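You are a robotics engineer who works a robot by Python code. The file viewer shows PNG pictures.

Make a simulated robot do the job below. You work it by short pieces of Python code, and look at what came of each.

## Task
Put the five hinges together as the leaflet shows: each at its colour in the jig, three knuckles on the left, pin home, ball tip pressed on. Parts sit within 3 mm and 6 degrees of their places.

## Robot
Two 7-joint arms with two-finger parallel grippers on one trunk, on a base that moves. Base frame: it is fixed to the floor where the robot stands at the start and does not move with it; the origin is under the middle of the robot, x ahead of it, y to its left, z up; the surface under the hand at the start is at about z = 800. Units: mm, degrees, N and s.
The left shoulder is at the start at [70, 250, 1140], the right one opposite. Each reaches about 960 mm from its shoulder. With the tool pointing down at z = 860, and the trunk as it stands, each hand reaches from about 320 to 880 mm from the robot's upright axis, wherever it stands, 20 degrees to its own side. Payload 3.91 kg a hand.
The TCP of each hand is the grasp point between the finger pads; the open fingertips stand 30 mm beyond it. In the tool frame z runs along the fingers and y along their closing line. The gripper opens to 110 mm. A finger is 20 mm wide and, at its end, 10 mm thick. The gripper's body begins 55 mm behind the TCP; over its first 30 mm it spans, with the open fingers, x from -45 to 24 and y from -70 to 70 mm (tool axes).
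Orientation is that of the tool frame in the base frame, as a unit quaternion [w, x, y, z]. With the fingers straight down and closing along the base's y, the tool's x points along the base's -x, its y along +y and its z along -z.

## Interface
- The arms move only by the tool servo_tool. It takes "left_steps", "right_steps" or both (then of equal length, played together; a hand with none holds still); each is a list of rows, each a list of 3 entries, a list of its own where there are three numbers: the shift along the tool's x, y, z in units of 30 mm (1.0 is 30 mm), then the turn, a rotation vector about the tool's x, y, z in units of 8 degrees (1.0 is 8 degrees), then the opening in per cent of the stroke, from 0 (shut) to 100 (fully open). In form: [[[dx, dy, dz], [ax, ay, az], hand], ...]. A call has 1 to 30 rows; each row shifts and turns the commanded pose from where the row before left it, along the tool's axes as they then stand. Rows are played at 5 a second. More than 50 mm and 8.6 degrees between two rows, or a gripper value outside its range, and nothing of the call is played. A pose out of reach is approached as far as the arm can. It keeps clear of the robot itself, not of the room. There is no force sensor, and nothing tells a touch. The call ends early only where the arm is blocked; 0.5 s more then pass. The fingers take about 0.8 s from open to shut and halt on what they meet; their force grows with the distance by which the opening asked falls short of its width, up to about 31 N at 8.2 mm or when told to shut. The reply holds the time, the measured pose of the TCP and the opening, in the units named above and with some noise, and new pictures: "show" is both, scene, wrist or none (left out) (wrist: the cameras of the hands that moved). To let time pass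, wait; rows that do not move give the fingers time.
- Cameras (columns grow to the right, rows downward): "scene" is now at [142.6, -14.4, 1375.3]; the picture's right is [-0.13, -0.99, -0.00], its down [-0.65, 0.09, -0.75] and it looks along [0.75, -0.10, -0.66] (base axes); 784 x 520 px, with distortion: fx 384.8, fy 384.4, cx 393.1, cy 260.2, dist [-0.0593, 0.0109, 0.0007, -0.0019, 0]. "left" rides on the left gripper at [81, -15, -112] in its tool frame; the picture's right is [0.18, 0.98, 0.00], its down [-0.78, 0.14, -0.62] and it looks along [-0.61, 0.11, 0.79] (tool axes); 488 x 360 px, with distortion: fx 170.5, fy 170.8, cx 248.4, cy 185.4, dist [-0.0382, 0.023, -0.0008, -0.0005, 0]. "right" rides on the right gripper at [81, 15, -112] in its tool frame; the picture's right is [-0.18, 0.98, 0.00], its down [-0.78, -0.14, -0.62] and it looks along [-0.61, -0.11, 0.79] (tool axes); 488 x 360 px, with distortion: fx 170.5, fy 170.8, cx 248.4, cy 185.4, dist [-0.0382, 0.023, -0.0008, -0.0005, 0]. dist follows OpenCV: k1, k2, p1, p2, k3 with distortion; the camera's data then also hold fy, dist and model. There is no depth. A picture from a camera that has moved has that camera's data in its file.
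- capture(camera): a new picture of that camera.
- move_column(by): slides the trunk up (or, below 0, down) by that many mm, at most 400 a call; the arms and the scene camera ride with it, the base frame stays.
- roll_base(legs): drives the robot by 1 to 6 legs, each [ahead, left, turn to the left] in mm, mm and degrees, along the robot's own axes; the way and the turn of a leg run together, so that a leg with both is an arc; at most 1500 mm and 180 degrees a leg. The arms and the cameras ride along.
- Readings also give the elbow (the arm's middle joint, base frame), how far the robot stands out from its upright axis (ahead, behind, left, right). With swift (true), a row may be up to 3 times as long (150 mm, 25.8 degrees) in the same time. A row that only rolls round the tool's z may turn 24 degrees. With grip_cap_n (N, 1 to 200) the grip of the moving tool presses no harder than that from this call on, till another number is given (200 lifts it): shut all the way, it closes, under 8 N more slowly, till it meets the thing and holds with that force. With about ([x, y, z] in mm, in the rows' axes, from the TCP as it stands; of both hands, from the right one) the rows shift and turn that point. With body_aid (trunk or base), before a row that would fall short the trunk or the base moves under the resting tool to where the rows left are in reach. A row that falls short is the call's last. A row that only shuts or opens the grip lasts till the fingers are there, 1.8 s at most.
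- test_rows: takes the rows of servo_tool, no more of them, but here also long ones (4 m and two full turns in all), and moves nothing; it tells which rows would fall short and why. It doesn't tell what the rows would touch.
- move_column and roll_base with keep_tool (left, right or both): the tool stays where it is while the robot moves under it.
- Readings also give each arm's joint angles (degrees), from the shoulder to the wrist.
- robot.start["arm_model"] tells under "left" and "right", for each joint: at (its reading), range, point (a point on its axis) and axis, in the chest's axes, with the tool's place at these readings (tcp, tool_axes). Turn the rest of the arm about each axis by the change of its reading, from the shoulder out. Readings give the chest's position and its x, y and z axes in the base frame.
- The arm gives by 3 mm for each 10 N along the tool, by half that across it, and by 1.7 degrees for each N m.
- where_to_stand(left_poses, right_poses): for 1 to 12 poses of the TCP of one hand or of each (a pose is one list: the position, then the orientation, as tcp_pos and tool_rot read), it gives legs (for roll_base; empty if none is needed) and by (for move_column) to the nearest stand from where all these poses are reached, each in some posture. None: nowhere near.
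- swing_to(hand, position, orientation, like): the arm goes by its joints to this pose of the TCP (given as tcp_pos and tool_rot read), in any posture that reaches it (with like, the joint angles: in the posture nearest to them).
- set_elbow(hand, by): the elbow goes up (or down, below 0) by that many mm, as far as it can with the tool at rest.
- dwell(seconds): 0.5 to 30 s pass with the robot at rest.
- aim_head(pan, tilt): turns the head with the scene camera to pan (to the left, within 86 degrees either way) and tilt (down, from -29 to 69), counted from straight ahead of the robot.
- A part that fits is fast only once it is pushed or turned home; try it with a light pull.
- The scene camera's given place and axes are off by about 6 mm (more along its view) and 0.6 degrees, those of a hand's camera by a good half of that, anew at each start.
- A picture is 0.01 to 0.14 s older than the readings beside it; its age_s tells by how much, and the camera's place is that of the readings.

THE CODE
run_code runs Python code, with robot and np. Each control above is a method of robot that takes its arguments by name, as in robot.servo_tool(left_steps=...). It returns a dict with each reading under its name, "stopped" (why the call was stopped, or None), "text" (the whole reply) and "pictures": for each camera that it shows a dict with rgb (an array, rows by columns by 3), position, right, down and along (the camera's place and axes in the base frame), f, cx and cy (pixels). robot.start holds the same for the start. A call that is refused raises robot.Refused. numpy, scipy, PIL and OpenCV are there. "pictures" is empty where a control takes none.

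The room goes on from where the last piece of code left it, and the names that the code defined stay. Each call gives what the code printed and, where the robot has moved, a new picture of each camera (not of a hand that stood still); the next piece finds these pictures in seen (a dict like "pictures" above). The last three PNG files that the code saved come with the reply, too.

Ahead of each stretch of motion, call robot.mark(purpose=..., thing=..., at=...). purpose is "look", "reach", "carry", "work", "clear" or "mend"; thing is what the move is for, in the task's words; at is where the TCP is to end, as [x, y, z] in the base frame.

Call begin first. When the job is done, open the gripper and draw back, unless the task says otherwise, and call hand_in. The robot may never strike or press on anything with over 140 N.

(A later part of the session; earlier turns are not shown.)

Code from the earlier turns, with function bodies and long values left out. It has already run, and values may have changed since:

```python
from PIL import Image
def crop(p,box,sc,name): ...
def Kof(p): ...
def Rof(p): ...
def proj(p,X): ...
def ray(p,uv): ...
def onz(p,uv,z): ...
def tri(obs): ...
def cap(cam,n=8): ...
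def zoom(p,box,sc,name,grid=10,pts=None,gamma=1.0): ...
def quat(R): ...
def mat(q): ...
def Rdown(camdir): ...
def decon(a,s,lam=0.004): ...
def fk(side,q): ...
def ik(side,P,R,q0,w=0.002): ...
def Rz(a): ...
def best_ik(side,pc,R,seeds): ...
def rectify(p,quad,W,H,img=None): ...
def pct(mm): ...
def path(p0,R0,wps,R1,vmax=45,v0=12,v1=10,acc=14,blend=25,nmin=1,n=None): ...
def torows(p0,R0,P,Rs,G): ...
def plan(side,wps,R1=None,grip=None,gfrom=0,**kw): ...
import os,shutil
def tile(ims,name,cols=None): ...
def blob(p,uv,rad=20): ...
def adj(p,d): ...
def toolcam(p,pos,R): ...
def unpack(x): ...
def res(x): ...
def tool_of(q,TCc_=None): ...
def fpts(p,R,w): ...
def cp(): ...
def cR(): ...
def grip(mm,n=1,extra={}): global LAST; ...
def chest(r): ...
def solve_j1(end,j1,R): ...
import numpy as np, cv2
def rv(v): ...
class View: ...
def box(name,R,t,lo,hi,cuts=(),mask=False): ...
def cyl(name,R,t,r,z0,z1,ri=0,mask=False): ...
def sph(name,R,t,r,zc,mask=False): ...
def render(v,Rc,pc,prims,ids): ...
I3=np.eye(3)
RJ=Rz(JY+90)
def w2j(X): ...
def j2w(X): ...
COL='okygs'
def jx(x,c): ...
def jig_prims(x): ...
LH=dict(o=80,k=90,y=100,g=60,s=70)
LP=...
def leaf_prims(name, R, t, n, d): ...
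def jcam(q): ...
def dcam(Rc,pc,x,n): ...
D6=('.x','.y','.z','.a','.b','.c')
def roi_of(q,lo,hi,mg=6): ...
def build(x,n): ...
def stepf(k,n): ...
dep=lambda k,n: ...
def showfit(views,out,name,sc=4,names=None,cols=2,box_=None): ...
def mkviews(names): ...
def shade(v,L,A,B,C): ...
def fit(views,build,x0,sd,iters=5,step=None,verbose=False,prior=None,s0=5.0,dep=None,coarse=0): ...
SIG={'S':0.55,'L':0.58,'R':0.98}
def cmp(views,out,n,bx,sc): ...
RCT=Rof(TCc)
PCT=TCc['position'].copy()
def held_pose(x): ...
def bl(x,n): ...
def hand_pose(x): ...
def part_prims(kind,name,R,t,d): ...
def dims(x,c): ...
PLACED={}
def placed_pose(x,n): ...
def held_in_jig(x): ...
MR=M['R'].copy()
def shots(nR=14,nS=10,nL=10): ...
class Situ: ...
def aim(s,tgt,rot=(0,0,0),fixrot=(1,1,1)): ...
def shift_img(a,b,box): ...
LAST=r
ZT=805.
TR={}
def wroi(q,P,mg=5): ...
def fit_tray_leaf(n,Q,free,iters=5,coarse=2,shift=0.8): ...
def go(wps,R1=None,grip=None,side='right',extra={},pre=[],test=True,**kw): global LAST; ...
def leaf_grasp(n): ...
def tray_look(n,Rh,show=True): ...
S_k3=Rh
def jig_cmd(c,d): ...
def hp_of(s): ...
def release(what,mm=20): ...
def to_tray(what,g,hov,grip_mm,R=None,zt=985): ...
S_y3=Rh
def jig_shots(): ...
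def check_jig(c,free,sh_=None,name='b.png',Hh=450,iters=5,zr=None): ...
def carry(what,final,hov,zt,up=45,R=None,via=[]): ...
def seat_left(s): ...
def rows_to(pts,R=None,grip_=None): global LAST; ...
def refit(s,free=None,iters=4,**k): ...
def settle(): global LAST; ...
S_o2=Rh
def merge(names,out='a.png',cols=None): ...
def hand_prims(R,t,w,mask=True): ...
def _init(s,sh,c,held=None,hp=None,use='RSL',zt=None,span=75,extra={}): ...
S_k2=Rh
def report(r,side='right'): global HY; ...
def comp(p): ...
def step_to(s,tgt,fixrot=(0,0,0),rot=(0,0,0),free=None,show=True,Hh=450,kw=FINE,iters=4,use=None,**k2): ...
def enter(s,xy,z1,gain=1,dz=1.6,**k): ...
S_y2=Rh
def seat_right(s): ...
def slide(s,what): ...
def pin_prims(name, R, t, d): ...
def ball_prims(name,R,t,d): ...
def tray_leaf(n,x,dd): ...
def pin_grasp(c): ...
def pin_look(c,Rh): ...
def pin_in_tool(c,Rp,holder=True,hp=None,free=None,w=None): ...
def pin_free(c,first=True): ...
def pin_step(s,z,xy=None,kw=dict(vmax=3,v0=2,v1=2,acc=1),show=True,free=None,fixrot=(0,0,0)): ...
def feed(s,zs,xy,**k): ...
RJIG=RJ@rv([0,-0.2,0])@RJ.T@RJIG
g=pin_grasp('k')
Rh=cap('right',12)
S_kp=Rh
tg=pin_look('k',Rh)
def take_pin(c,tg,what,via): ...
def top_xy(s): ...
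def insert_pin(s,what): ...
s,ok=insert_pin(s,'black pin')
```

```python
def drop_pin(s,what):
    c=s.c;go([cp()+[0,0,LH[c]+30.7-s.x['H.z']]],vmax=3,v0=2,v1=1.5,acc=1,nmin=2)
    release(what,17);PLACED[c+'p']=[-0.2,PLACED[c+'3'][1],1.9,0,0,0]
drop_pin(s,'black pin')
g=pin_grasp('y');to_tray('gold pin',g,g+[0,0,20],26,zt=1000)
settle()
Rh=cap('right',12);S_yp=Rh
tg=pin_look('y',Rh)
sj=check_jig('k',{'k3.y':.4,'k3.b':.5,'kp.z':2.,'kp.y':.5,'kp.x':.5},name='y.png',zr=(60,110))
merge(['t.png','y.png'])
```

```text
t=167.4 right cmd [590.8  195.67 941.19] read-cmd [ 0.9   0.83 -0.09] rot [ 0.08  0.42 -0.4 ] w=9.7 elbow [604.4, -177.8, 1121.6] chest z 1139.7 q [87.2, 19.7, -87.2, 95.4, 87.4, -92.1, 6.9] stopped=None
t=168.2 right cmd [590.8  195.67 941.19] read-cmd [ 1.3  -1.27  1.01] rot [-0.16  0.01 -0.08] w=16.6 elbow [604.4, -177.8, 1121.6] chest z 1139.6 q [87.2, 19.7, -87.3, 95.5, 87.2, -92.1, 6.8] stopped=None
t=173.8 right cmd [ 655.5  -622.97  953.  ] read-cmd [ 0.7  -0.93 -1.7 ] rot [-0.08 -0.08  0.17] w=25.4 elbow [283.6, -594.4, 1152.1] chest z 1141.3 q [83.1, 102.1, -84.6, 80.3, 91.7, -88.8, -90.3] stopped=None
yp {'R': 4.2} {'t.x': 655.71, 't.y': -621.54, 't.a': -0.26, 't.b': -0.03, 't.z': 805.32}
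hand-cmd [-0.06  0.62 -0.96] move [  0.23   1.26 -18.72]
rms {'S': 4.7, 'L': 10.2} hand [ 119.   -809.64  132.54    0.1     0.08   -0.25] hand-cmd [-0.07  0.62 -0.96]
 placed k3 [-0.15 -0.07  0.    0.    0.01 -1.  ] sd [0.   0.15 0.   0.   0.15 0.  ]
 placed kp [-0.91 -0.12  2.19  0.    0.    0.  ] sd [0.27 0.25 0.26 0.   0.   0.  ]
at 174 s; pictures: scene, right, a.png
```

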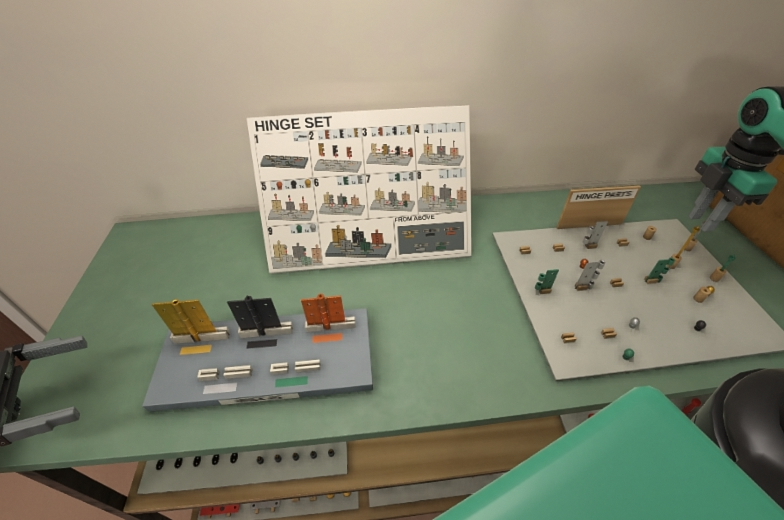

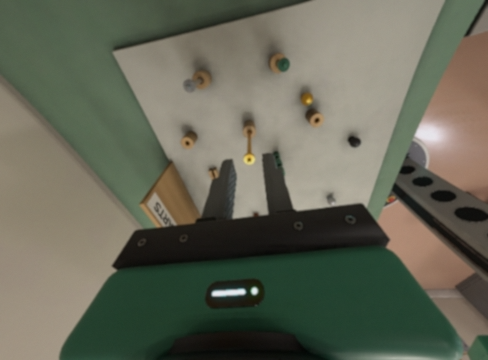

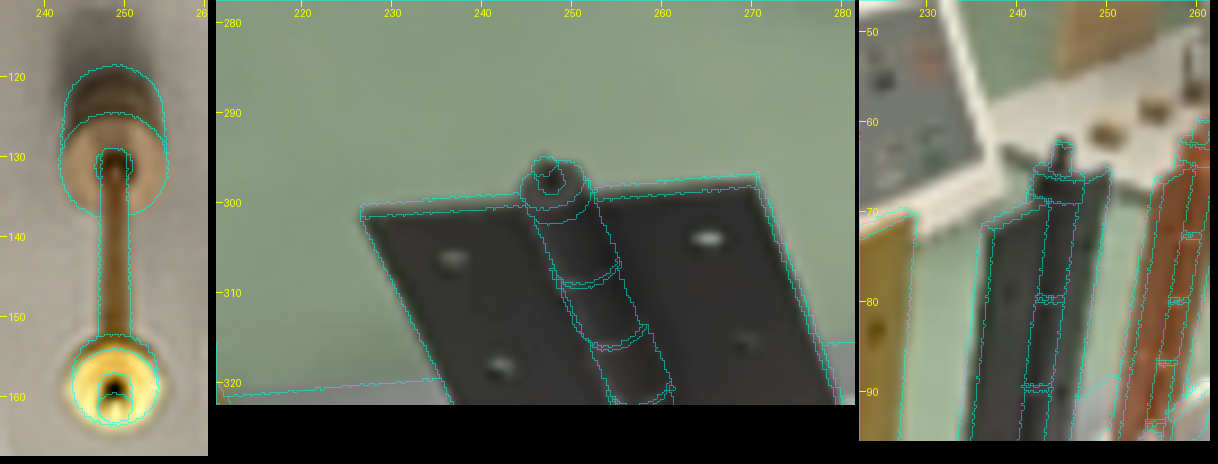

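```python
PLACED['kp']=[-0.7,-0.1,2.0,0,0,0];PLACED['k3']=[-0.15,0,0,0,-0.1,-1];PLACED['y3']=[-0.1,-0.5,0,0,-0.3,-0.75];PLACED['y2']=[-0.35,-0.05,0,0,-0.15,0]
OFF=np.array([1.5,-2.6,-0.5])
s=take_pin('y',tg,'gold pin',[[625,-250]])
```

```text
t=175.5 right cmd [ 655.41 -622.35  933.78] read-cmd [-0.11  0.55  0.82] rot [-0.08 -0.08  0.17] w=25.4 elbow [283.6, -594.1, 1150.9] chest z 1141.3 q [81.9, 102.0, -86.5, 80.5, 92.4, -85.8, -90.1] stopped=None
pin [  0.22  -0.17 128.28  -0.03   0.25   0.  ] tip [  0.7   -0.11 128.27] head underside [ 0.28 -0.16 30.28] rms 3.9650779994784195 {} {'p.x': 0.51, 'p.y': 0.14, 'p.z': 0.79, 'p.a': 0.13, 'p.b': 0.2}
t=176.0 right cmd [ 655.41 -622.35  933.78] read-cmd [0.39 0.35 0.42] rot [ 0.08 -0.08  0.17] w=9.8 elbow [285.3, -593.4, 1153.0] chest z 1141.3 q [81.9, 101.9, -86.6, 80.3, 92.5, -85.7, -90.2] stopped=None
pin [  0.06  -0.3  127.41  -0.28   0.24   0.  ] tip [  0.52   0.26 127.41] head underside [ 0.12 -0.23 29.41] rms 4.225154507137721 {} {'p.x': 0.61, 'p.y': 0.32, 'p.z': 1.02, 'p.a': 0.21, 'p.b': 0.23}
t=177.2 right cmd [ 655.41 -622.35  975.78] read-cmd [ 0.99  0.05 -0.88] rot [-0.08 -0.08  0.17] w=9.8 elbow [282.0, -596.5, 1149.8] chest z 1141.1 q [85.7, 101.9, -83.1, 80.2, 90.4, -92.8, -90.2] stopped=None
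pin [ -0.13  -0.32 127.3   -0.75   3.17   0.  ] tip [  6.08   1.15 127.13] head underside [ 0.66 -0.13 29.29] rms 6.762237040082394 {} {'p.x': 0.35, 'p.y': 0.29, 'p.z': 0.45, 'p.a': 0.19, 'p.b': 0.36}
t=183.3 right cmd [ 592.    306.05 1054.41] read-cmd [1.7  0.25 2.19] rot [ 0.16 -0.15 -0.08] w=9.8 elbow [579.1, -60.5, 1196.2] chest z 1141.0 q [97.4, 3.0, -84.0, 73.6, 94.8, -97.9, 2.4] stopped=None
rms {'R': 3.3, 'S': 4.3, 'L': 11.7} hand [ 39.57 115.02 235.7    0.25  -0.37   0.3 ] hand-cmd [ 0.79 -2.44  0.8 ]
 held in tool [  0.49   0.15 126.35  -0.03  -0.29   0.  ]  -> from axis [ -0.7    0.84 109.36] rot [ 0.54 -0.34  0.3 ]
 placed y3 [-0.1  -0.45  0.    0.   -0.29 -0.75] sd [0.   0.12 0.   0.   0.09 0.  ]
at 184 s; pictures: scene, right, a.png
```

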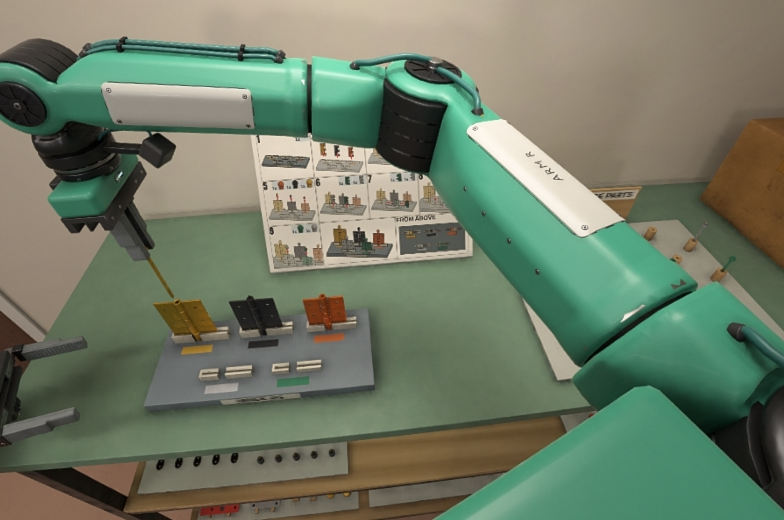

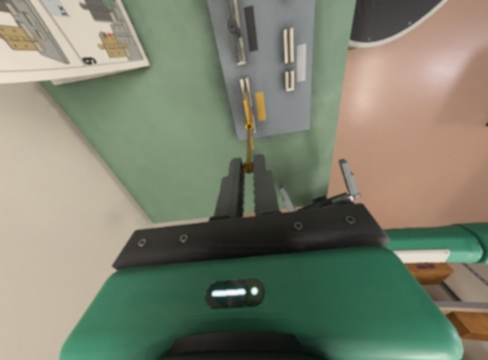

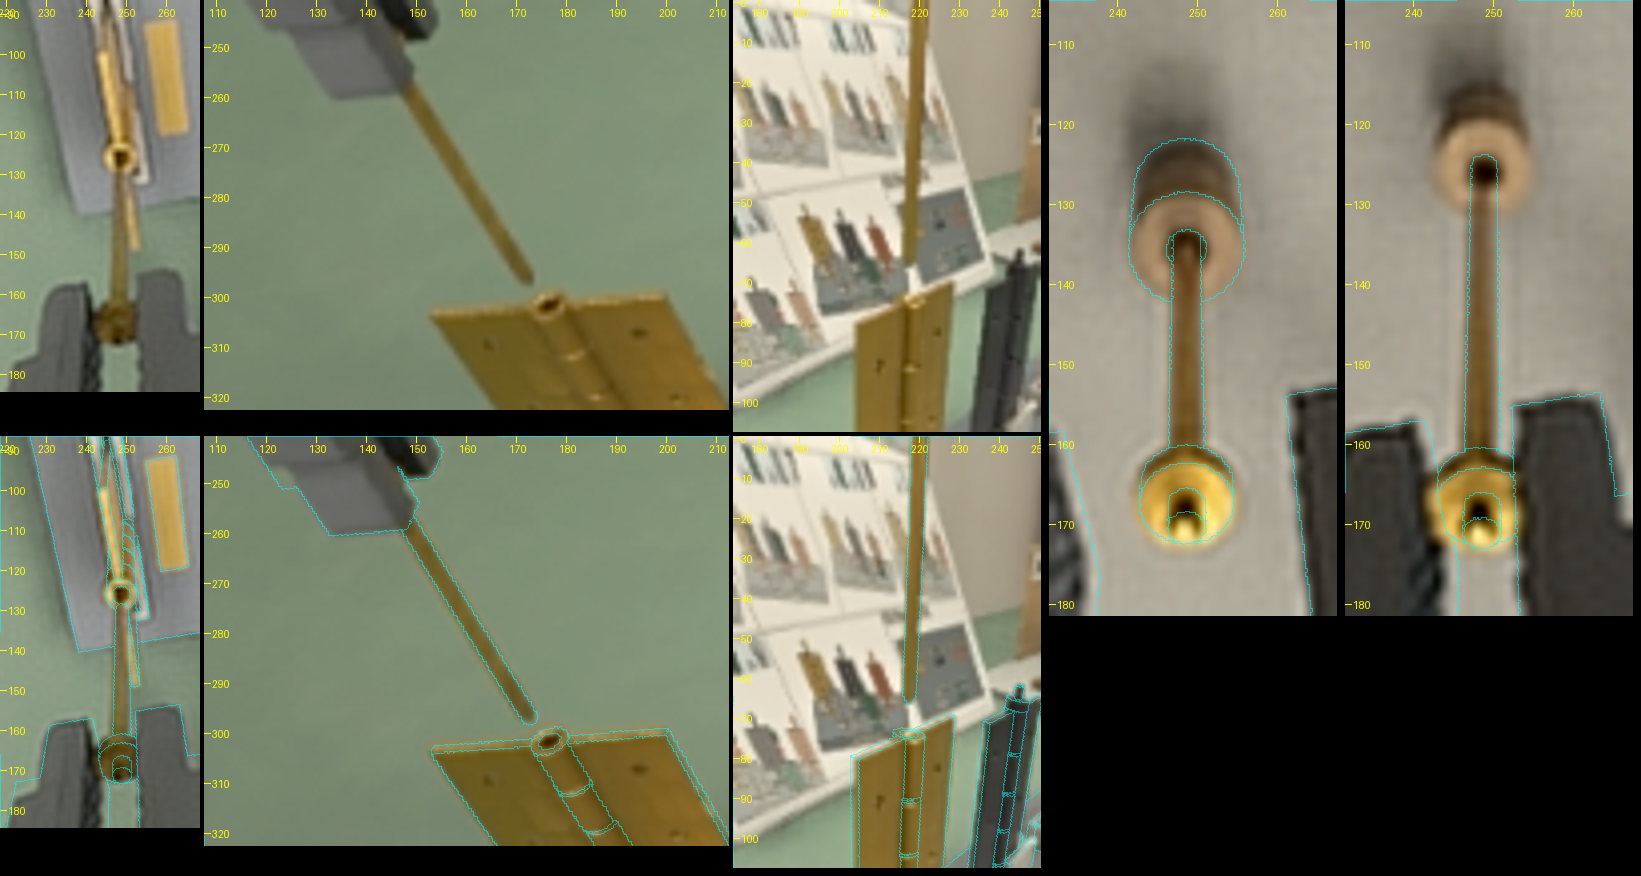

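```python
robot.mark(purpose='work',thing='gold pin',at=(cp()-[0,0,105]).round(1).tolist())
s=pin_step(s,101.8,top_xy(s)+[0,0.2],show=False,fixrot=(0.7,0,0))
if np.linalg.norm(s.err[:2]-top_xy(s))<1.3:
    def insert_pin2(s):
        c=s.c;H=LH[c];tp=top_xy(s);d=0.8*(tp-s.err[:2]);d[np.abs(d)<0.25]=0
        p=comp(aim(s,[*(s.err[:2]+d),s.err[2]],fixrot=(0,0,0))[0]);z0=s.err[2]
        rows_to([p-[0,0,z] for z in np.r_[0.5,np.linspace(2.5,z0-(H-9),5)]])
        s=Situ(shots(),c,s.held,hp_of(s),zt=2*H+5).run({'p.x':.3,'p.y':.15,'p.z':.5,'p.a':.7,'p.b':1.,c+'3.b':.5,c+'3.y':.3},iters=4,coarse=1)
        if s.err[2]>H-7 or abs(s.rot[:2]).max()>2.5: s.show(Hh=480,zr=(H-25,2*H));return s,False
        s=feed(s,[0.68*H,0.38*H,0.1*H],0.7*tp);return s,s.err[2]<0.1*H+1.8
    s,ok=insert_pin2(s);print(ok)
else: s.show(Hh=480,zr=(75,200))
```

```text
t=185.0 right cmd [ 592.05  305.92 1046.85] read-cmd [ 0.15 -0.62 -0.05] rot [-0.03  0.09 -0.08] w=9.8 elbow [577.0, -63.5, 1185.3] chest z 1141.0 q [96.7, 2.9, -84.4, 73.7, 94.5, -97.9, 2.5] stopped=None
rms {'R': 3.3, 'S': 4.0, 'L': 10.0} hand [ 39.13 115.07 226.81  -0.4   -0.17   0.34] hand-cmd [ 0.31 -2.27 -0.54]
 held in tool [  0.82   0.26 126.09  -0.05  -0.31   0.  ]  -> from axis [ -1.73  -0.84 100.72] rot [-0.09 -0.11  0.34]
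 placed y3 [-0.1  -0.45  0.    0.   -0.23 -0.75] sd [0.   0.14 0.   0.   0.1  0.  ]
t=186.8 right cmd [ 592.55  306.08 1037.13] read-cmd [ 0.65 -0.68  0.67] rot [-0.03  0.09 -0.08] w=9.8 elbow [583.2, -61.7, 1184.7] chest z 1141.0 q [95.9, 2.9, -84.8, 73.9, 93.8, -97.3, 2.5] stopped=None
rms {'R': 3.3, 'S': 4.1, 'L': 10.7} hand [ 39.86 115.2  217.1   -0.41  -0.27   0.23] hand-cmd [ 0.55 -2.31 -0.53]
 held in tool [  1.04   0.34 126.11   0.12  -0.57   0.  ]  -> from axis [-0.52 -0.44 90.98] rot [ 0.16 -0.39  0.23]
 placed y3 [-0.1  -0.42  0.    0.   -0.25 -0.75] sd [0.   0.14 0.   0.   0.1  0.  ]
t=188.4 right cmd [ 592.8   306.08 1014.15] read-cmd [ 0.1  -0.58  1.05] rot [-0.03  0.09 -0.08] w=9.8 elbow [579.8, -64.1, 1171.0] chest z 1140.1 q [94.8, 3.2, -86.5, 74.7, 93.3, -95.3, 2.8] stopped=None
rms {'R': 3.4, 'S': 4.0, 'L': 11.0} hand [ 39.48 115.15 193.52  -0.44  -0.23   0.27] hand-cmd [-0.09 -2.36 -1.13]
 held in tool [  1.22   0.42 126.15   0.21  -0.98   0.  ]  -> from axis [-0.91  0.07 67.36] rot [ 0.55 -0.43  0.27]
 placed y3 [-0.1  -0.48  0.    0.   -0.47 -0.75] sd [0.   0.14 0.   0.   0.11 0.  ]
t=190.2 right cmd [593.42 306.07 984.78] read-cmd [ 0.98 -0.67 -0.28] rot [ 0.13  0.09 -0.08] w=9.8 elbow [581.4, -65.5, 1157.4] chest z 1140.1 q [92.4, 3.6, -87.6, 75.4, 91.4, -93.4, 2.9] stopped=None
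rms {'R': 3.4, 'S': 4.2, 'L': 9.2} hand [ 39.96 114.59 164.64  -0.46  -0.24   0.27] hand-cmd [-0.23 -2.93 -0.64]
 held in tool [  1.25   0.43 126.16   0.17  -1.04   0.  ]  -> from axis [-0.47 -0.49 38.47] rot [ 0.57 -0.41  0.27]
 placed y3 [-0.1  -0.56  0.    0.   -0.29 -0.75] sd [0.   0.14 0.   0.   0.1  0.  ]
t=191.9 right cmd [593.91 306.71 956.31] read-cmd [-0.21 -0.01  1.99] rot [-0.11  0.17 -0.08] w=9.8 elbow [580.8, -64.9, 1141.5] chest z 1140.1 q [90.2, 3.4, -88.7, 75.2, 89.5, -91.7, 2.9] stopped=None
rms {'R': 3.5, 'S': 4.1, 'L': 7.5} hand [ 40.79 115.85 136.66  -0.42  -0.02   0.32] hand-cmd [ 0.12 -2.31 -0.15]
 held in tool [  1.24   0.42 126.18   0.27  -1.4    0.  ]  -> from axis [ 0.06  1.6  10.48] rot [ 0.98 -0.29  0.32]
 placed y3 [-0.1  -0.21  0.    0.   -0.08 -0.75] sd [0.   0.16 0.   0.   0.12 0.  ]
True
at 192 s; pictures: scene, right, a.png
```

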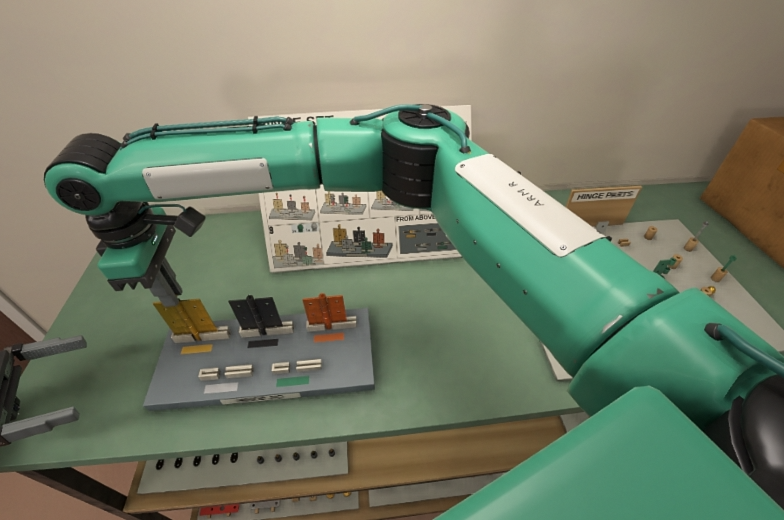

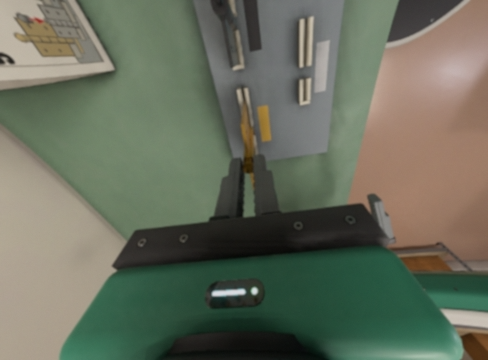

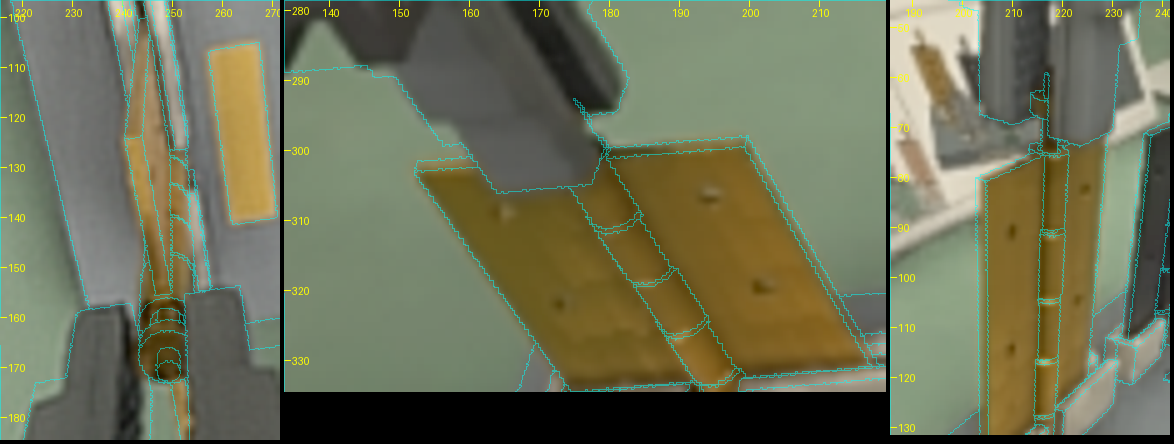

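```python
drop_pin(s,'gold pin')
def ball_grasp(c): d=TR[c+'b'];return np.array([d['x'],d['y'],ZT+35.])
def ball_look(c,Rh):
    q=adj(Rh,MR);x_,v_,o_=fit_tray_leaf(c+'b',{'R':q},{'t.x':4,'t.y':4,'t.z':.5},iters=6,coarse=3,shift=0)
    p,R=tool_of(q);gp=np.array([x_['t.x'],x_['t.y'],x_['t.z']+35])
    print('hand-cmd',p-cp(),'move',gp-p);showfit(v_,o_,'t.png',sc=12)
    return cp()+gp-p-np.array([0.3,0,0])
g=ball_grasp('o');to_tray('orange ball tip',g,g+[0,0,25],28,zt=1000)
settle()
Rh=cap('right',12);S_ob=Rh
tg=ball_look('o',Rh)
sj=check_jig('y',{'y3.y':.4,'y3.b':.5,'yp.z':2.,'yp.y':.5,'yp.x':.5,'y:ht':1.,'y:hh':.7,'y:rt':.4,'y:rh':.4},name='y.png',zr=(75,115))
merge(['t.png','y.png'])
```

```text
t=193.0 right cmd [593.91 306.71 950.35] read-cmd [-0.01 -0.01  1.25] rot [-0.03  0.09 -0.08] w=9.8 elbow [582.0, -63.4, 1144.3] chest z 1141.5 q [90.1, 3.5, -89.7, 75.3, 89.7, -90.7, 2.9] stopped=None
t=193.5 right cmd [593.91 306.71 950.35] read-cmd [-0.71 -0.61 -1.55] rot [-0.11  0.17 -0.08] w=16.9 elbow [583.4, -65.2, 1140.2] chest z 1140.0 q [90.0, 3.4, -89.8, 75.2, 89.6, -90.6, 2.9] stopped=None
t=199.3 right cmd [ 678.66 -432.69  865.  ] read-cmd [-0.46  0.49  0.5 ] rot [-0.08  0.08  0.  ] w=27.9 elbow [346.6, -574.3, 1141.1] chest z 1140.9 q [74.4, 92.9, -87.4, 99.1, 88.7, -76.9, -62.1] stopped=None
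ob {'R': 6.3} {'t.x': 679.68, 't.y': -431.21, 't.z': 805.13}
hand-cmd [ 1.06  0.51 -0.24] move [ -0.03   0.98 -24.63]
rms {'S': 4.6, 'L': 8.8} hand [ 139.83 -619.06   45.26    0.05    0.14   -0.38] hand-cmd [ 1.05  0.52 -0.24]
 placed y3 [-0.1  -0.43  0.    0.   -0.35 -0.75] sd [0.   0.16 0.   0.   0.11 0.  ]
 placed yp [-0.95 -0.21  1.53  0.    0.    0.  ] sd [0.24 0.27 0.54 0.   0.   0.  ]
  {'y:ht': 6.18, 'y:hh': 4.16, 'y:rt': 1.96, 'y:rh': 5.46}
at 200 s; pictures: scene, right, a.png
```

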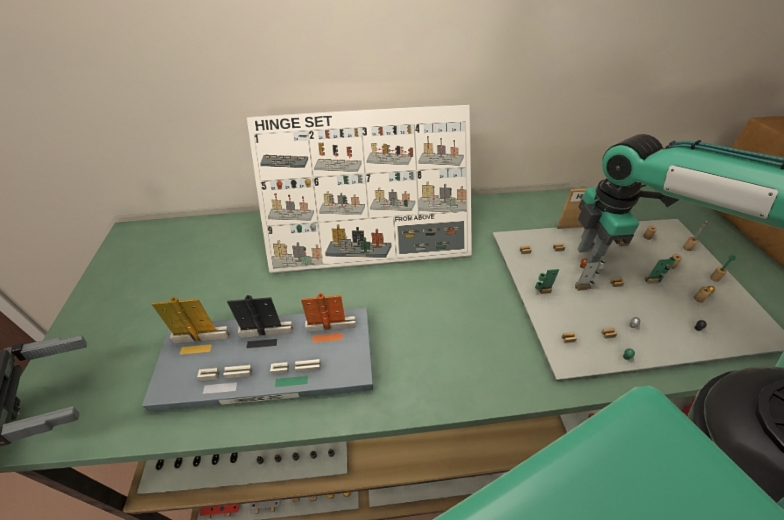

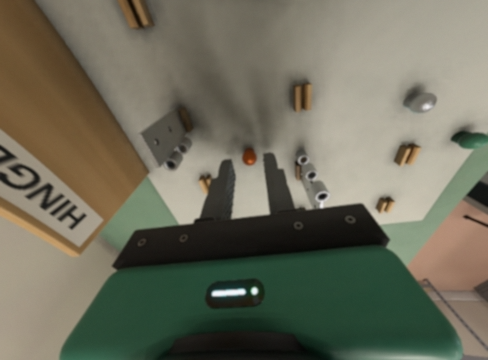

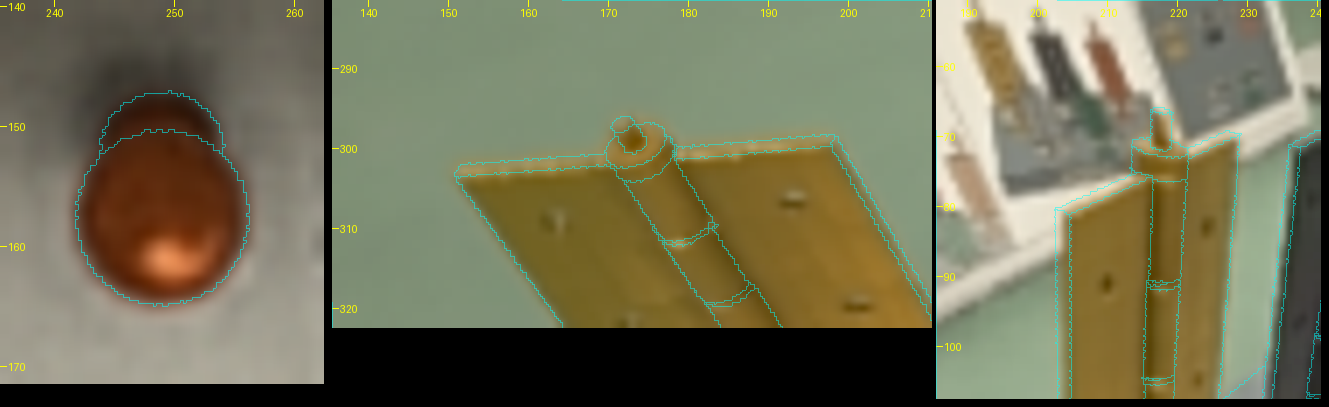

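```python
for c in COL: LP[c].update(ht=6.,rt=2.)
PLACED['yp']=[-0.9,-0.25,1.7,0,0,0];PLACED['y3']=[-0.1,-0.45,0,0,-0.33,-0.75]
def ball_in_tool(c,Rp,hp=None,free=None,mask=True):
    d=dict(LP[c]);hp=hp or [0,-0.3,35,0,0,0];x=dict(d);x.update({'p'+k:float(v) for k,v in zip(D6,hp)})
    def b(x,n):
        R,t=held_pose(x);return RCT,PCT,ball_prims('p',R,t,x)+hand_prims(I3,np.zeros(3),LAST['right_gripper_width'],mask=mask)[2:]
    vv={'R':View(Rp,(230,148,268,188),SIG['R'],ss=6)}
    x,o,sg=fit(vv,b,x,free or {'p.x':2,'p.y':2,'p.z':1.},iters=7,coarse=2,step=lambda k,n:1.5 if k in('p.a','p.b') else 0.25)
    hp=[x['p'+k] for k in D6];R,t=held_pose(x);print('ball',np.array(hp),'bottom',t,'centre',t+R@[0,0,x['zb']],'rms',round(o['R'][3],1),{k:round(x[k],2) for k in (free or {}) if '.' not in k},{k:round(float(v),2) for k,v in sg.items()})
    showfit(vv,o,'t.png',sc=11);return hp
go([comp(tg)],grip=21,vmax=9,v0=6,v1=3,acc=3)
Rg=cap('right',12)
hp=ball_in_tool('o',Rg,free={'p.x':2,'p.y':2,'p.z':1.,'rB':.3,'rc':.4,'zb':.7})
```

```text
t=201.0 right cmd [ 678.49 -432.2   840.37] read-cmd [-0.09 -0.7  -1.47] rot [0.   0.16 0.  ] w=21.1 elbow [351.4, -572.9, 1136.0] chest z 1140.8 q [72.1, 92.0, -89.0, 98.1, 88.2, -73.2, -62.1] stopped=None
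ball [-1.47 -0.31 34.86  0.    0.    0.  ] bottom [-1.47 -0.31 34.86] centre [-1.47 -0.31 22.07] rms 5.7 {'rB': 7.27, 'rc': 5.54, 'zb': 12.8} {'p.x': 0.71, 'p.y': 0.21, 'p.z': 0.9, 'rB': 0.2, 'rc': 0.36, 'zb': 0.62}
at 201 s; pictures: scene, right, t.png
```

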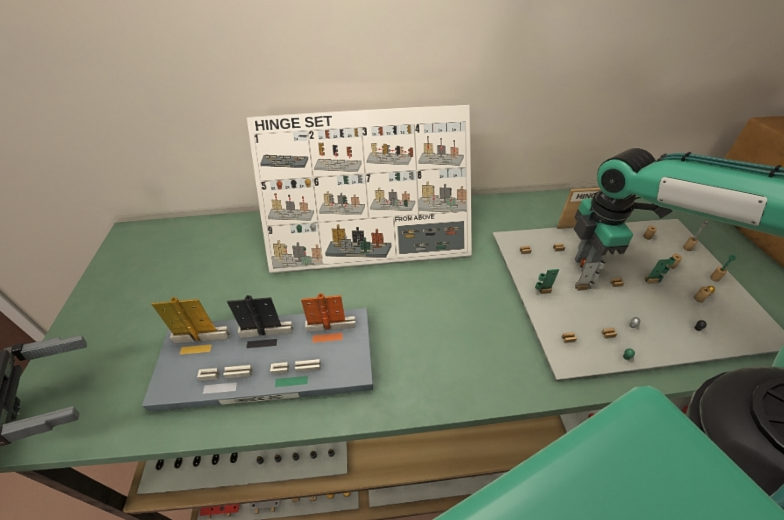

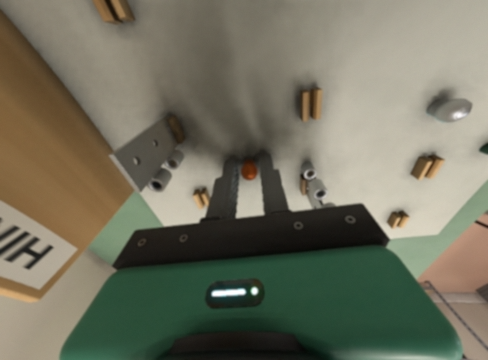

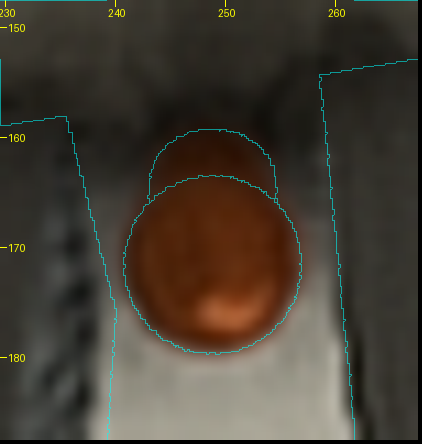

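```python
HPpre=list(hp)
grip(0)
OFF=np.array([0.5,-2.0,-0.5])
robot.mark(purpose='carry',thing='orange ball tip',at=jig_cmd('o',[0,0,84+35]).round(1).tolist())
a=cp();hov=jig_cmd('o',[-0.6,hp[0],90+35+17])
go([a+[0,0,110],[640,-200,985],np.r_[hov[:2],992],hov],RJIG,blend=[45,60,22],vmax=48,v0=6,v1=5,acc=12)
settle()
sh=shots(20,12,14)
hp=ball_in_tool('o',sh['R'],hp=HPpre,free={'p.x':1,'p.y':.5,'p.z':.5,'p.a':2,'p.b':2})
BF={'p.x':.5,'p.y':.2,'p.z':.6,'p.a':1.5,'p.b':1.5}
s=Situ(sh,'o','ob',hp,zt=130).run({**BF,'op.x':.6,'op.y':.6,'o3.b':.4,'o3.y':.3},iters=6,coarse=1)
s.show('y.png',Hh=450,overlay='both',zr=(70,130));merge(['y.png','t.png'])
```

```text
t=201.6 right cmd [ 678.49 -432.2   840.37] read-cmd [-0.09 -0.8  -1.57] rot [0.   0.16 0.  ] w=13.5 elbow [351.4, -572.9, 1136.0] chest z 1140.9 q [72.1, 91.9, -89.0, 98.0, 88.3, -73.3, -62.1] stopped=None
t=206.3 right cmd [588.99  84.33 962.  ] read-cmd [ 0.11 -2.23 -0.9 ] rot [-0.08 -0.07 -0.24] w=13.5 elbow [595.1, -289.3, 1113.1] chest z 1141.8 q [84.3, 35.4, -81.4, 110.6, 86.9, -96.7, 5.8] stopped=None
ball [-2.27 -0.47 34.69  0.55  0.16  0.  ] bottom [-2.22 -0.66 34.69] centre [-2.25 -0.54 21.99] rms 7.9 {} {'p.x': 0.48, 'p.y': 0.37, 'p.z': 0.47, 'p.a': 1.51, 'p.b': 1.55}
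rms {'R': 3.6, 'S': 5.3, 'L': 10.5} hand [  40.06 -106.31  141.14   -0.16   -0.07    0.14] hand-cmd [ 0.29 -2.04 -1.36]
 held in tool [-2.24 -0.48 34.53  0.67  0.72  0.  ]  -> from axis [ -0.06   0.39 106.59] rot [-0.88 -0.74  0.14]
 placed o3 [ 0.   -0.18  0.    0.   -0.    0.2 ] sd [0.   0.17 0.   0.   0.23 0.  ]
 placed op [-0.4 -0.1  1.8  0.   0.   0. ] sd [0.28 0.3  0.   0.   0.   0.  ]
at 207 s; pictures: scene, right, a.png
```

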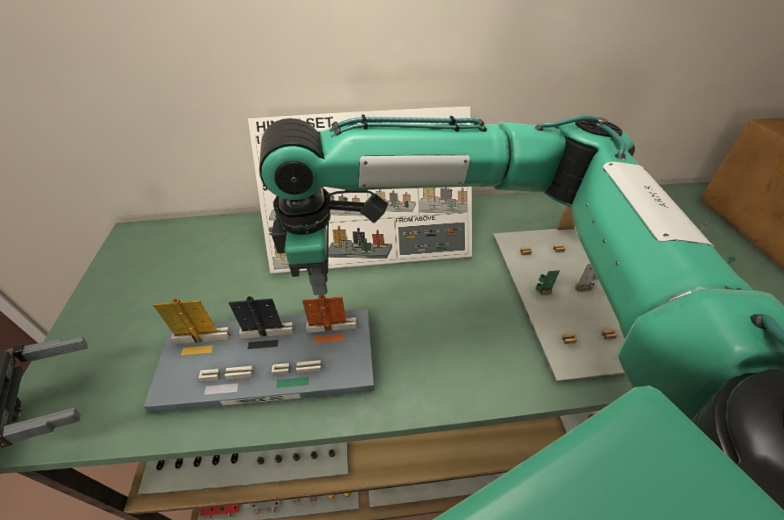

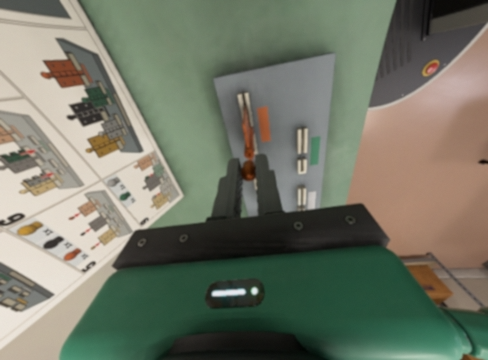

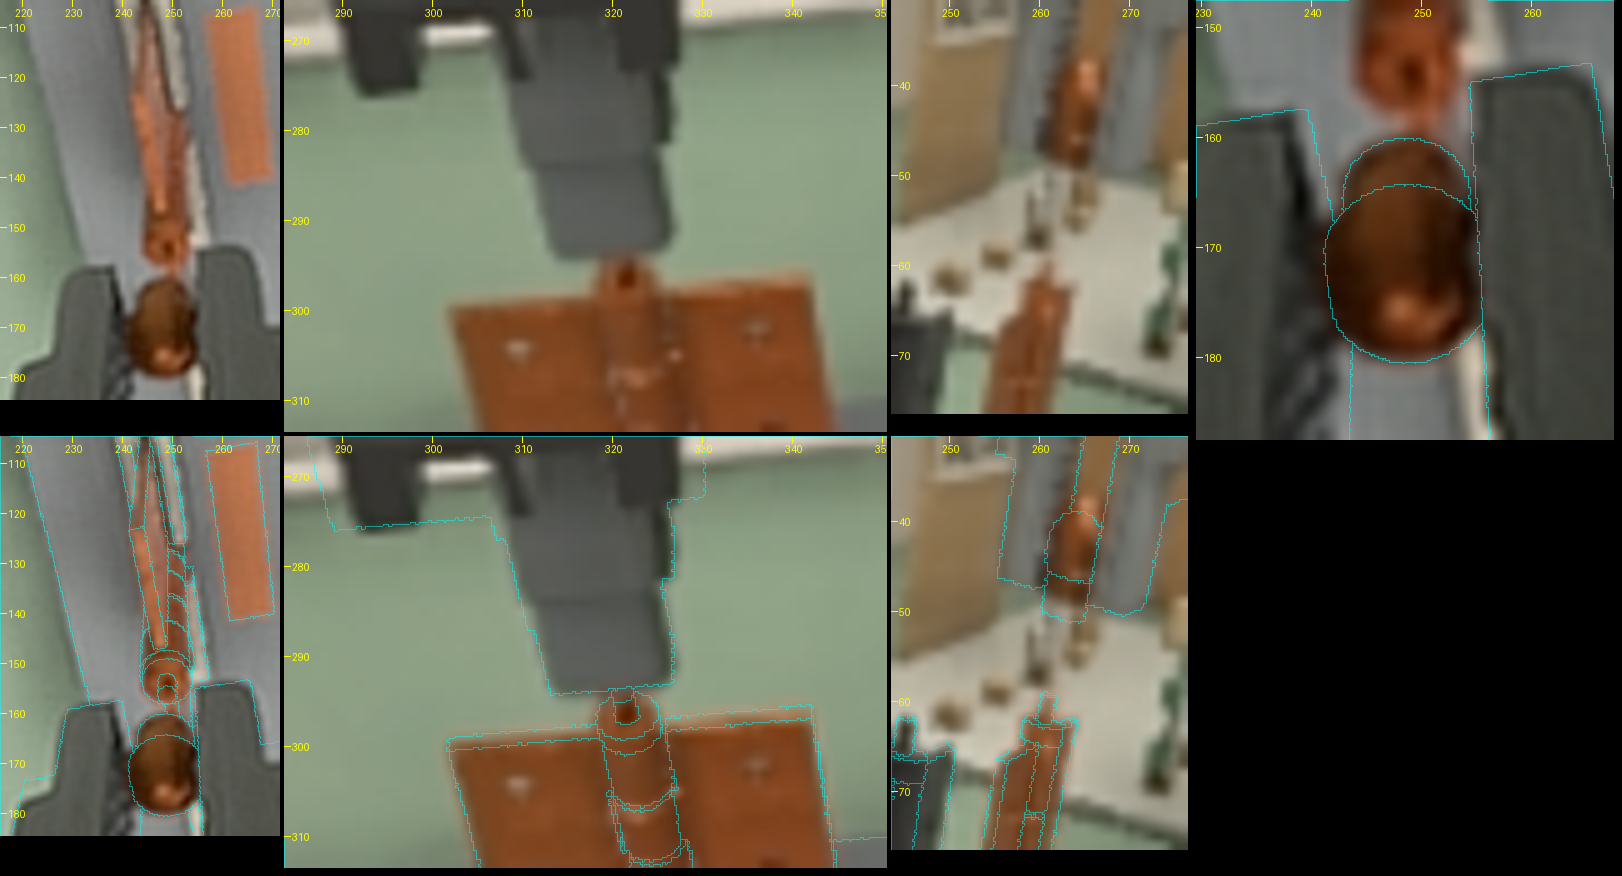

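```python
Lbg=sj.sh['L']
Lb=cap('left',30)
tile([zoom(decon(Lb['f32'],0.45,0.03),(248,22,282,72),16,None),zoom(decon(Lbg['f32'],0.45,0.03),(248,22,282,72),16,None),zoom(decon(sh['R']['f32'],1.,0.002),(232,142,266,192),16,None,gamma=.7)],'a.png')
print({k:round(s.x[k],2) for k in s.sd if k[0]=='L'})
RH,tH=hand_pose(s.x);Rc,pc,_=s.build(s.x,'L');q=dict(s.q['L']);q['position']=j2w(pc);q['right'],q['down'],q['along']=Rc@RJ.T
for nm,P in(('tips',[[-10,7,30],[-10,17,30],[-10,-7,30],[-10,-17,30]]),('ball',[[-2,-.5,34.5],[-7.5,-.5,34.5],[-2,-.5,22],[-2,-.5,14.7]])):print(nm,proj(q,j2w(np.array(P)@RH.T+tH)).round(1).tolist())
print(proj(q,j2w(s.ctr+[[-.4,0,89.8],[-.4,0,83.8],[0,0,80],[0,32,80],[0,-32,80]])).round(1).tolist())
```

```text
{'L.x': -0.47, 'L.y': 0.41, 'L.z': -0.03, 'L.a': 0.0, 'L.b': -0.02, 'L.c': 0.02}
tips [[265.2, 49.2], [269.5, 50.5], [259.3, 47.4], [255.1, 46.1]]
ball [[262.6, 50.3], [261.9, 50.6], [263.9, 43.3], [264.7, 39.0]]
[[261.0, 59.2], [260.4, 62.3], [259.9, 64.1], [255.7, 66.6], [263.6, 61.9]]
at 207 s; pictures: a.png
```

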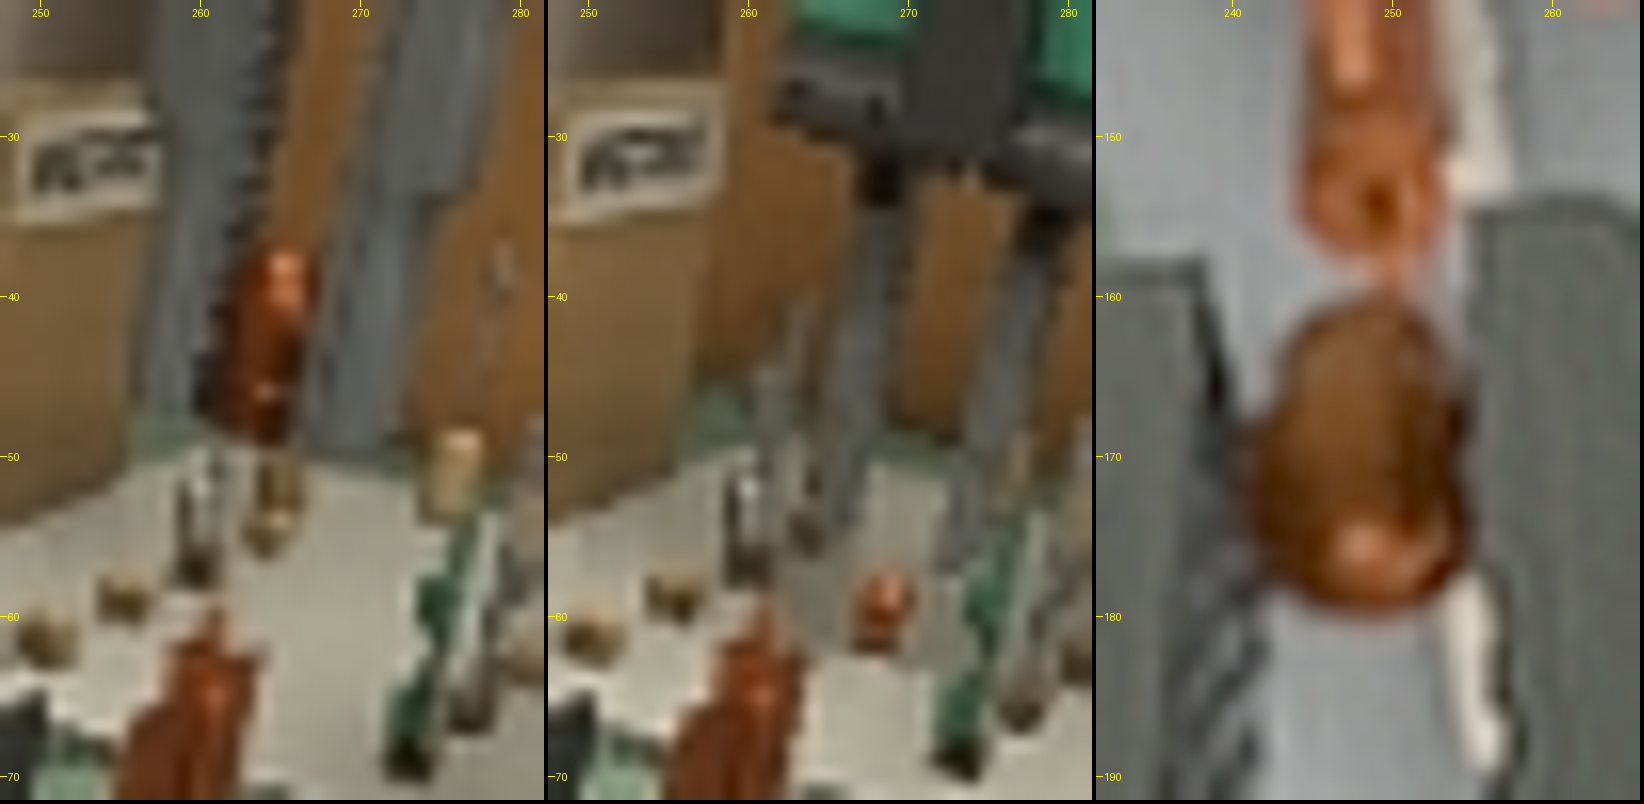

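```python
QB={'Rg':adj(Rg,MR),'Rb':adj(S_ob,MR),'Rk':adj(S_k3,MR),'Rp':adj(S_kp,MR),'Ro':adj(S_o2,MR),'Rq':adj(S_k2,MR),'Rz':adj(S_y2,MR),'Ry':adj(S_y3,MR)}
ims=[]
for n,ks in(('kb',('Rk','Rp')),('ob',('Ro','Rq')),('gb',('Rb','Ry')),('sb',('Rg','Rb'))):
    x_,v_,o_=fit_tray_leaf(n,{k:QB[k] for k in ks},{'t.x':2,'t.y':2,'rc':.3,'zb':2,'rB':.5},iters=8,coarse=0,shift=1.5)
    showfit(v_,o_,'t.png',sc=9,cols=6);ims.append(Image.open('t.png').copy())
os.remove('t.png');tile(ims,'b.png',2)
sh['L']=Lb
s=Situ(sh,'o','ob',[-0.8,-0.45,32.3,0,0,0],zt=130);s.views['L'].wt=1.5
s.run({'p.x':1.5,'p.y':.2,'p.z':2,'p.a':1.,'p.b':1.,'op.x':.6,'op.y':.6,'o3.b':.4,'o3.y':.3,'o:zb':.7},iters=6,coarse=0)
s.show('a.png',Hh=450,zr=(70,130))
```

```text
kb {'Rk': 4.7, 'Rp': 4.8} {'t.x': 501.77, 't.y': -571.4, 'rc': 5.61, 'zb': 12.85, 'rB': 7.27}
ob {'Ro': 8.5, 'Rq': 13.3} {'t.x': 677.93, 't.y': -432.8, 'rc': 5.73, 'zb': 13.21, 'rB': 7.28}
gb {'Ry': 6.4} {'t.x': 468.88, 't.y': -408.59, 'rc': 5.52, 'zb': 12.47, 'rB': 7.32}
sb {'Rg': 7.6, 'Rb': 7.6} {'t.x': 527.05, 't.y': -453.93, 'rc': 5.86, 'zb': 13.31, 'rB': 7.4}
rms {'R': 3.6, 'S': 5.3, 'L': 10.1} hand [  40.08 -106.32  141.09   -0.16   -0.05    0.14] hand-cmd [ 0.31 -2.05 -1.41]
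 held in tool [-0.78 -0.45 32.4   0.03 -0.    0.  ]  -> from axis [ -0.31  -0.83 108.69] rot [-0.16 -0.08  0.14]
 placed o3 [ 0.   -0.18  0.    0.    0.02  0.2 ] sd [0.   0.16 0.   0.   0.2  0.  ]
 placed op [-0.54 -0.02  1.8   0.    0.    0.  ] sd [0.25 0.31 0.   0.   0.   0.  ]
  {'o:zb': 12.67}
at 207 s; pictures: b.png, a.png
```

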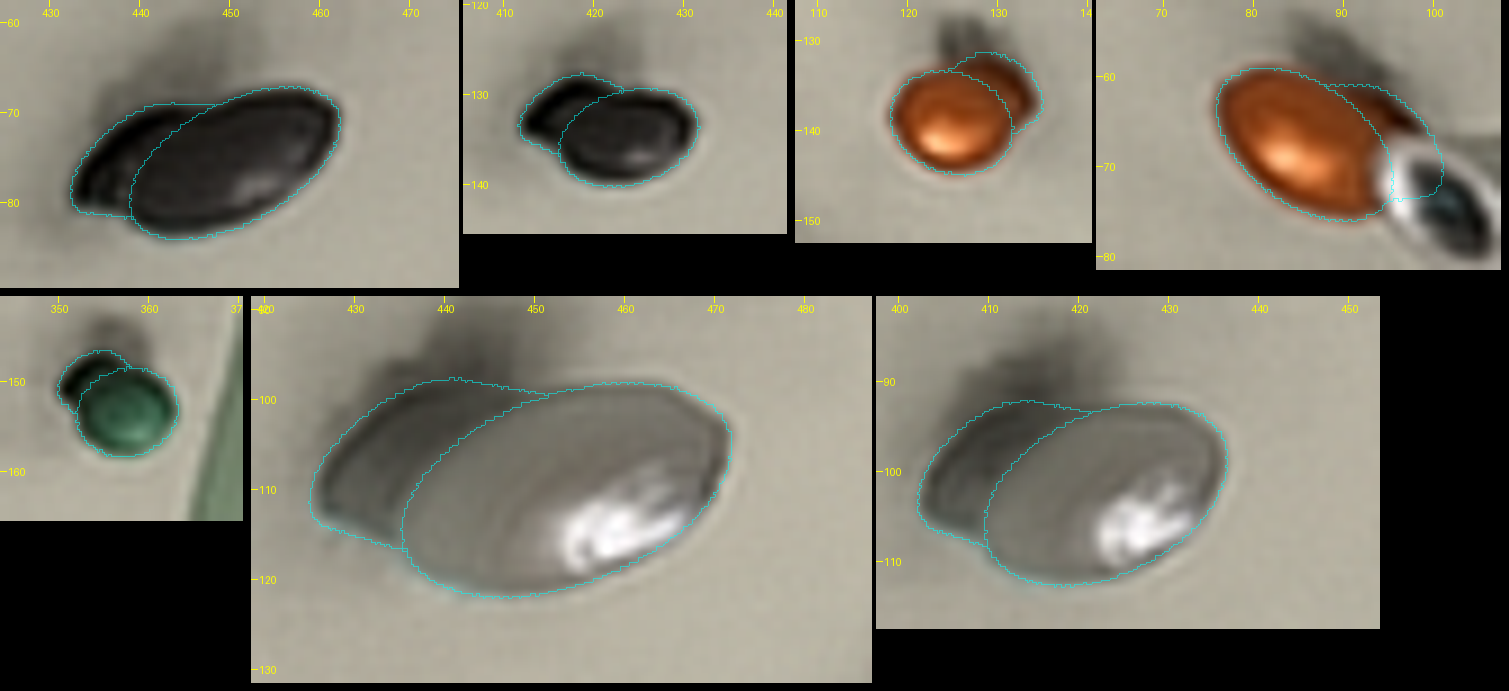

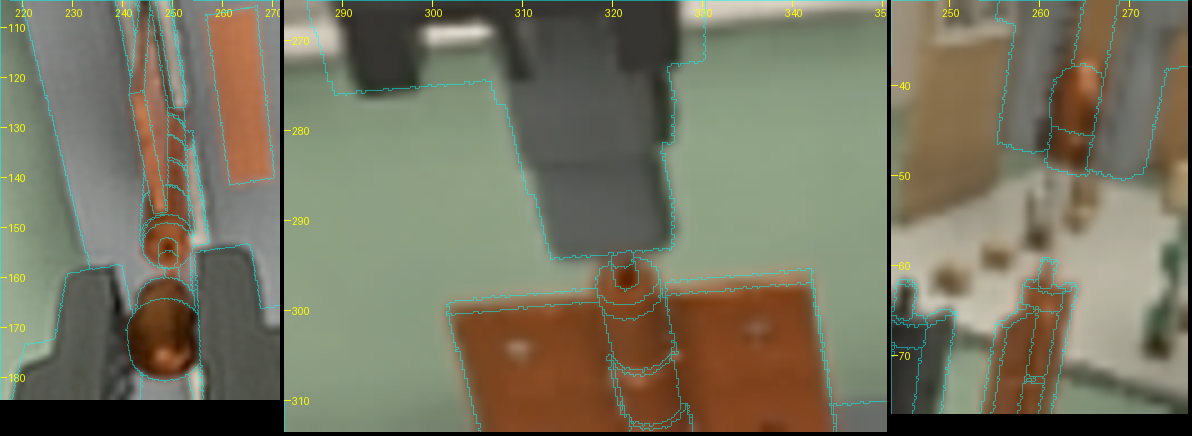

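```python
for c in COL: LP[c].update(zb=12.9,rB=7.28,rc=5.55)
PLACED['op']=[-0.5,-0.05,1.8,0,0,0];PLACED['o3']=[0,-0.18,0,0,0,0.2]
def ball_fit(s,hp=None,free=None,show=True):
    c=s.c;s2=Situ(shots(16,10,20),c,s.held,hp or hp_of(s),zt=LH[c]+45);s2.views['L'].wt=1.2
    s2.run(free or {'p.x':.5,'p.y':.15,'p.z':.7,'p.a':.7,'p.b':.7,c+'3.b':.3},iters=5,coarse=1)
    if show: s2.show('a.png',Hh=400,zr=(LH[c]-12,LH[c]+35),overlay='both')
    return s2
p,R=aim(s,[-0.5,-0.1,92.0],fixrot=(0,0,0));go([comp(p)],R,vmax=6,v0=4,v1=2,acc=2)
settle()
s=ball_fit(s,[-0.65,-0.45,32.2,0,0,0])
```

```text
t=208.0 right cmd [588.81  85.07 945.31] read-cmd [ 0.29 -1.17  0.49] rot [-0.24  0.09 -0.16] w=13.5 elbow [595.2, -287.3, 1104.7] chest z 1141.8 q [82.8, 35.4, -82.2, 110.6, 85.3, -95.6, 5.7] stopped=None
rms {'R': 3.7, 'S': 5.3, 'L': 10.0} hand [  39.63 -106.61  124.78   -0.06   -0.05    0.13] hand-cmd [ 0.05 -3.08 -1.04]
 held in tool [-0.6  -0.44 32.32 -0.01  0.03  0.  ]  -> from axis [-0.78 -1.26 92.45] rot [-0.09 -0.04  0.13]
 placed o3 [ 0.   -0.18  0.    0.    0.11  0.2 ] sd [0.  0.  0.  0.  0.2 0. ]
at 209 s; pictures: scene, right, a.png
```

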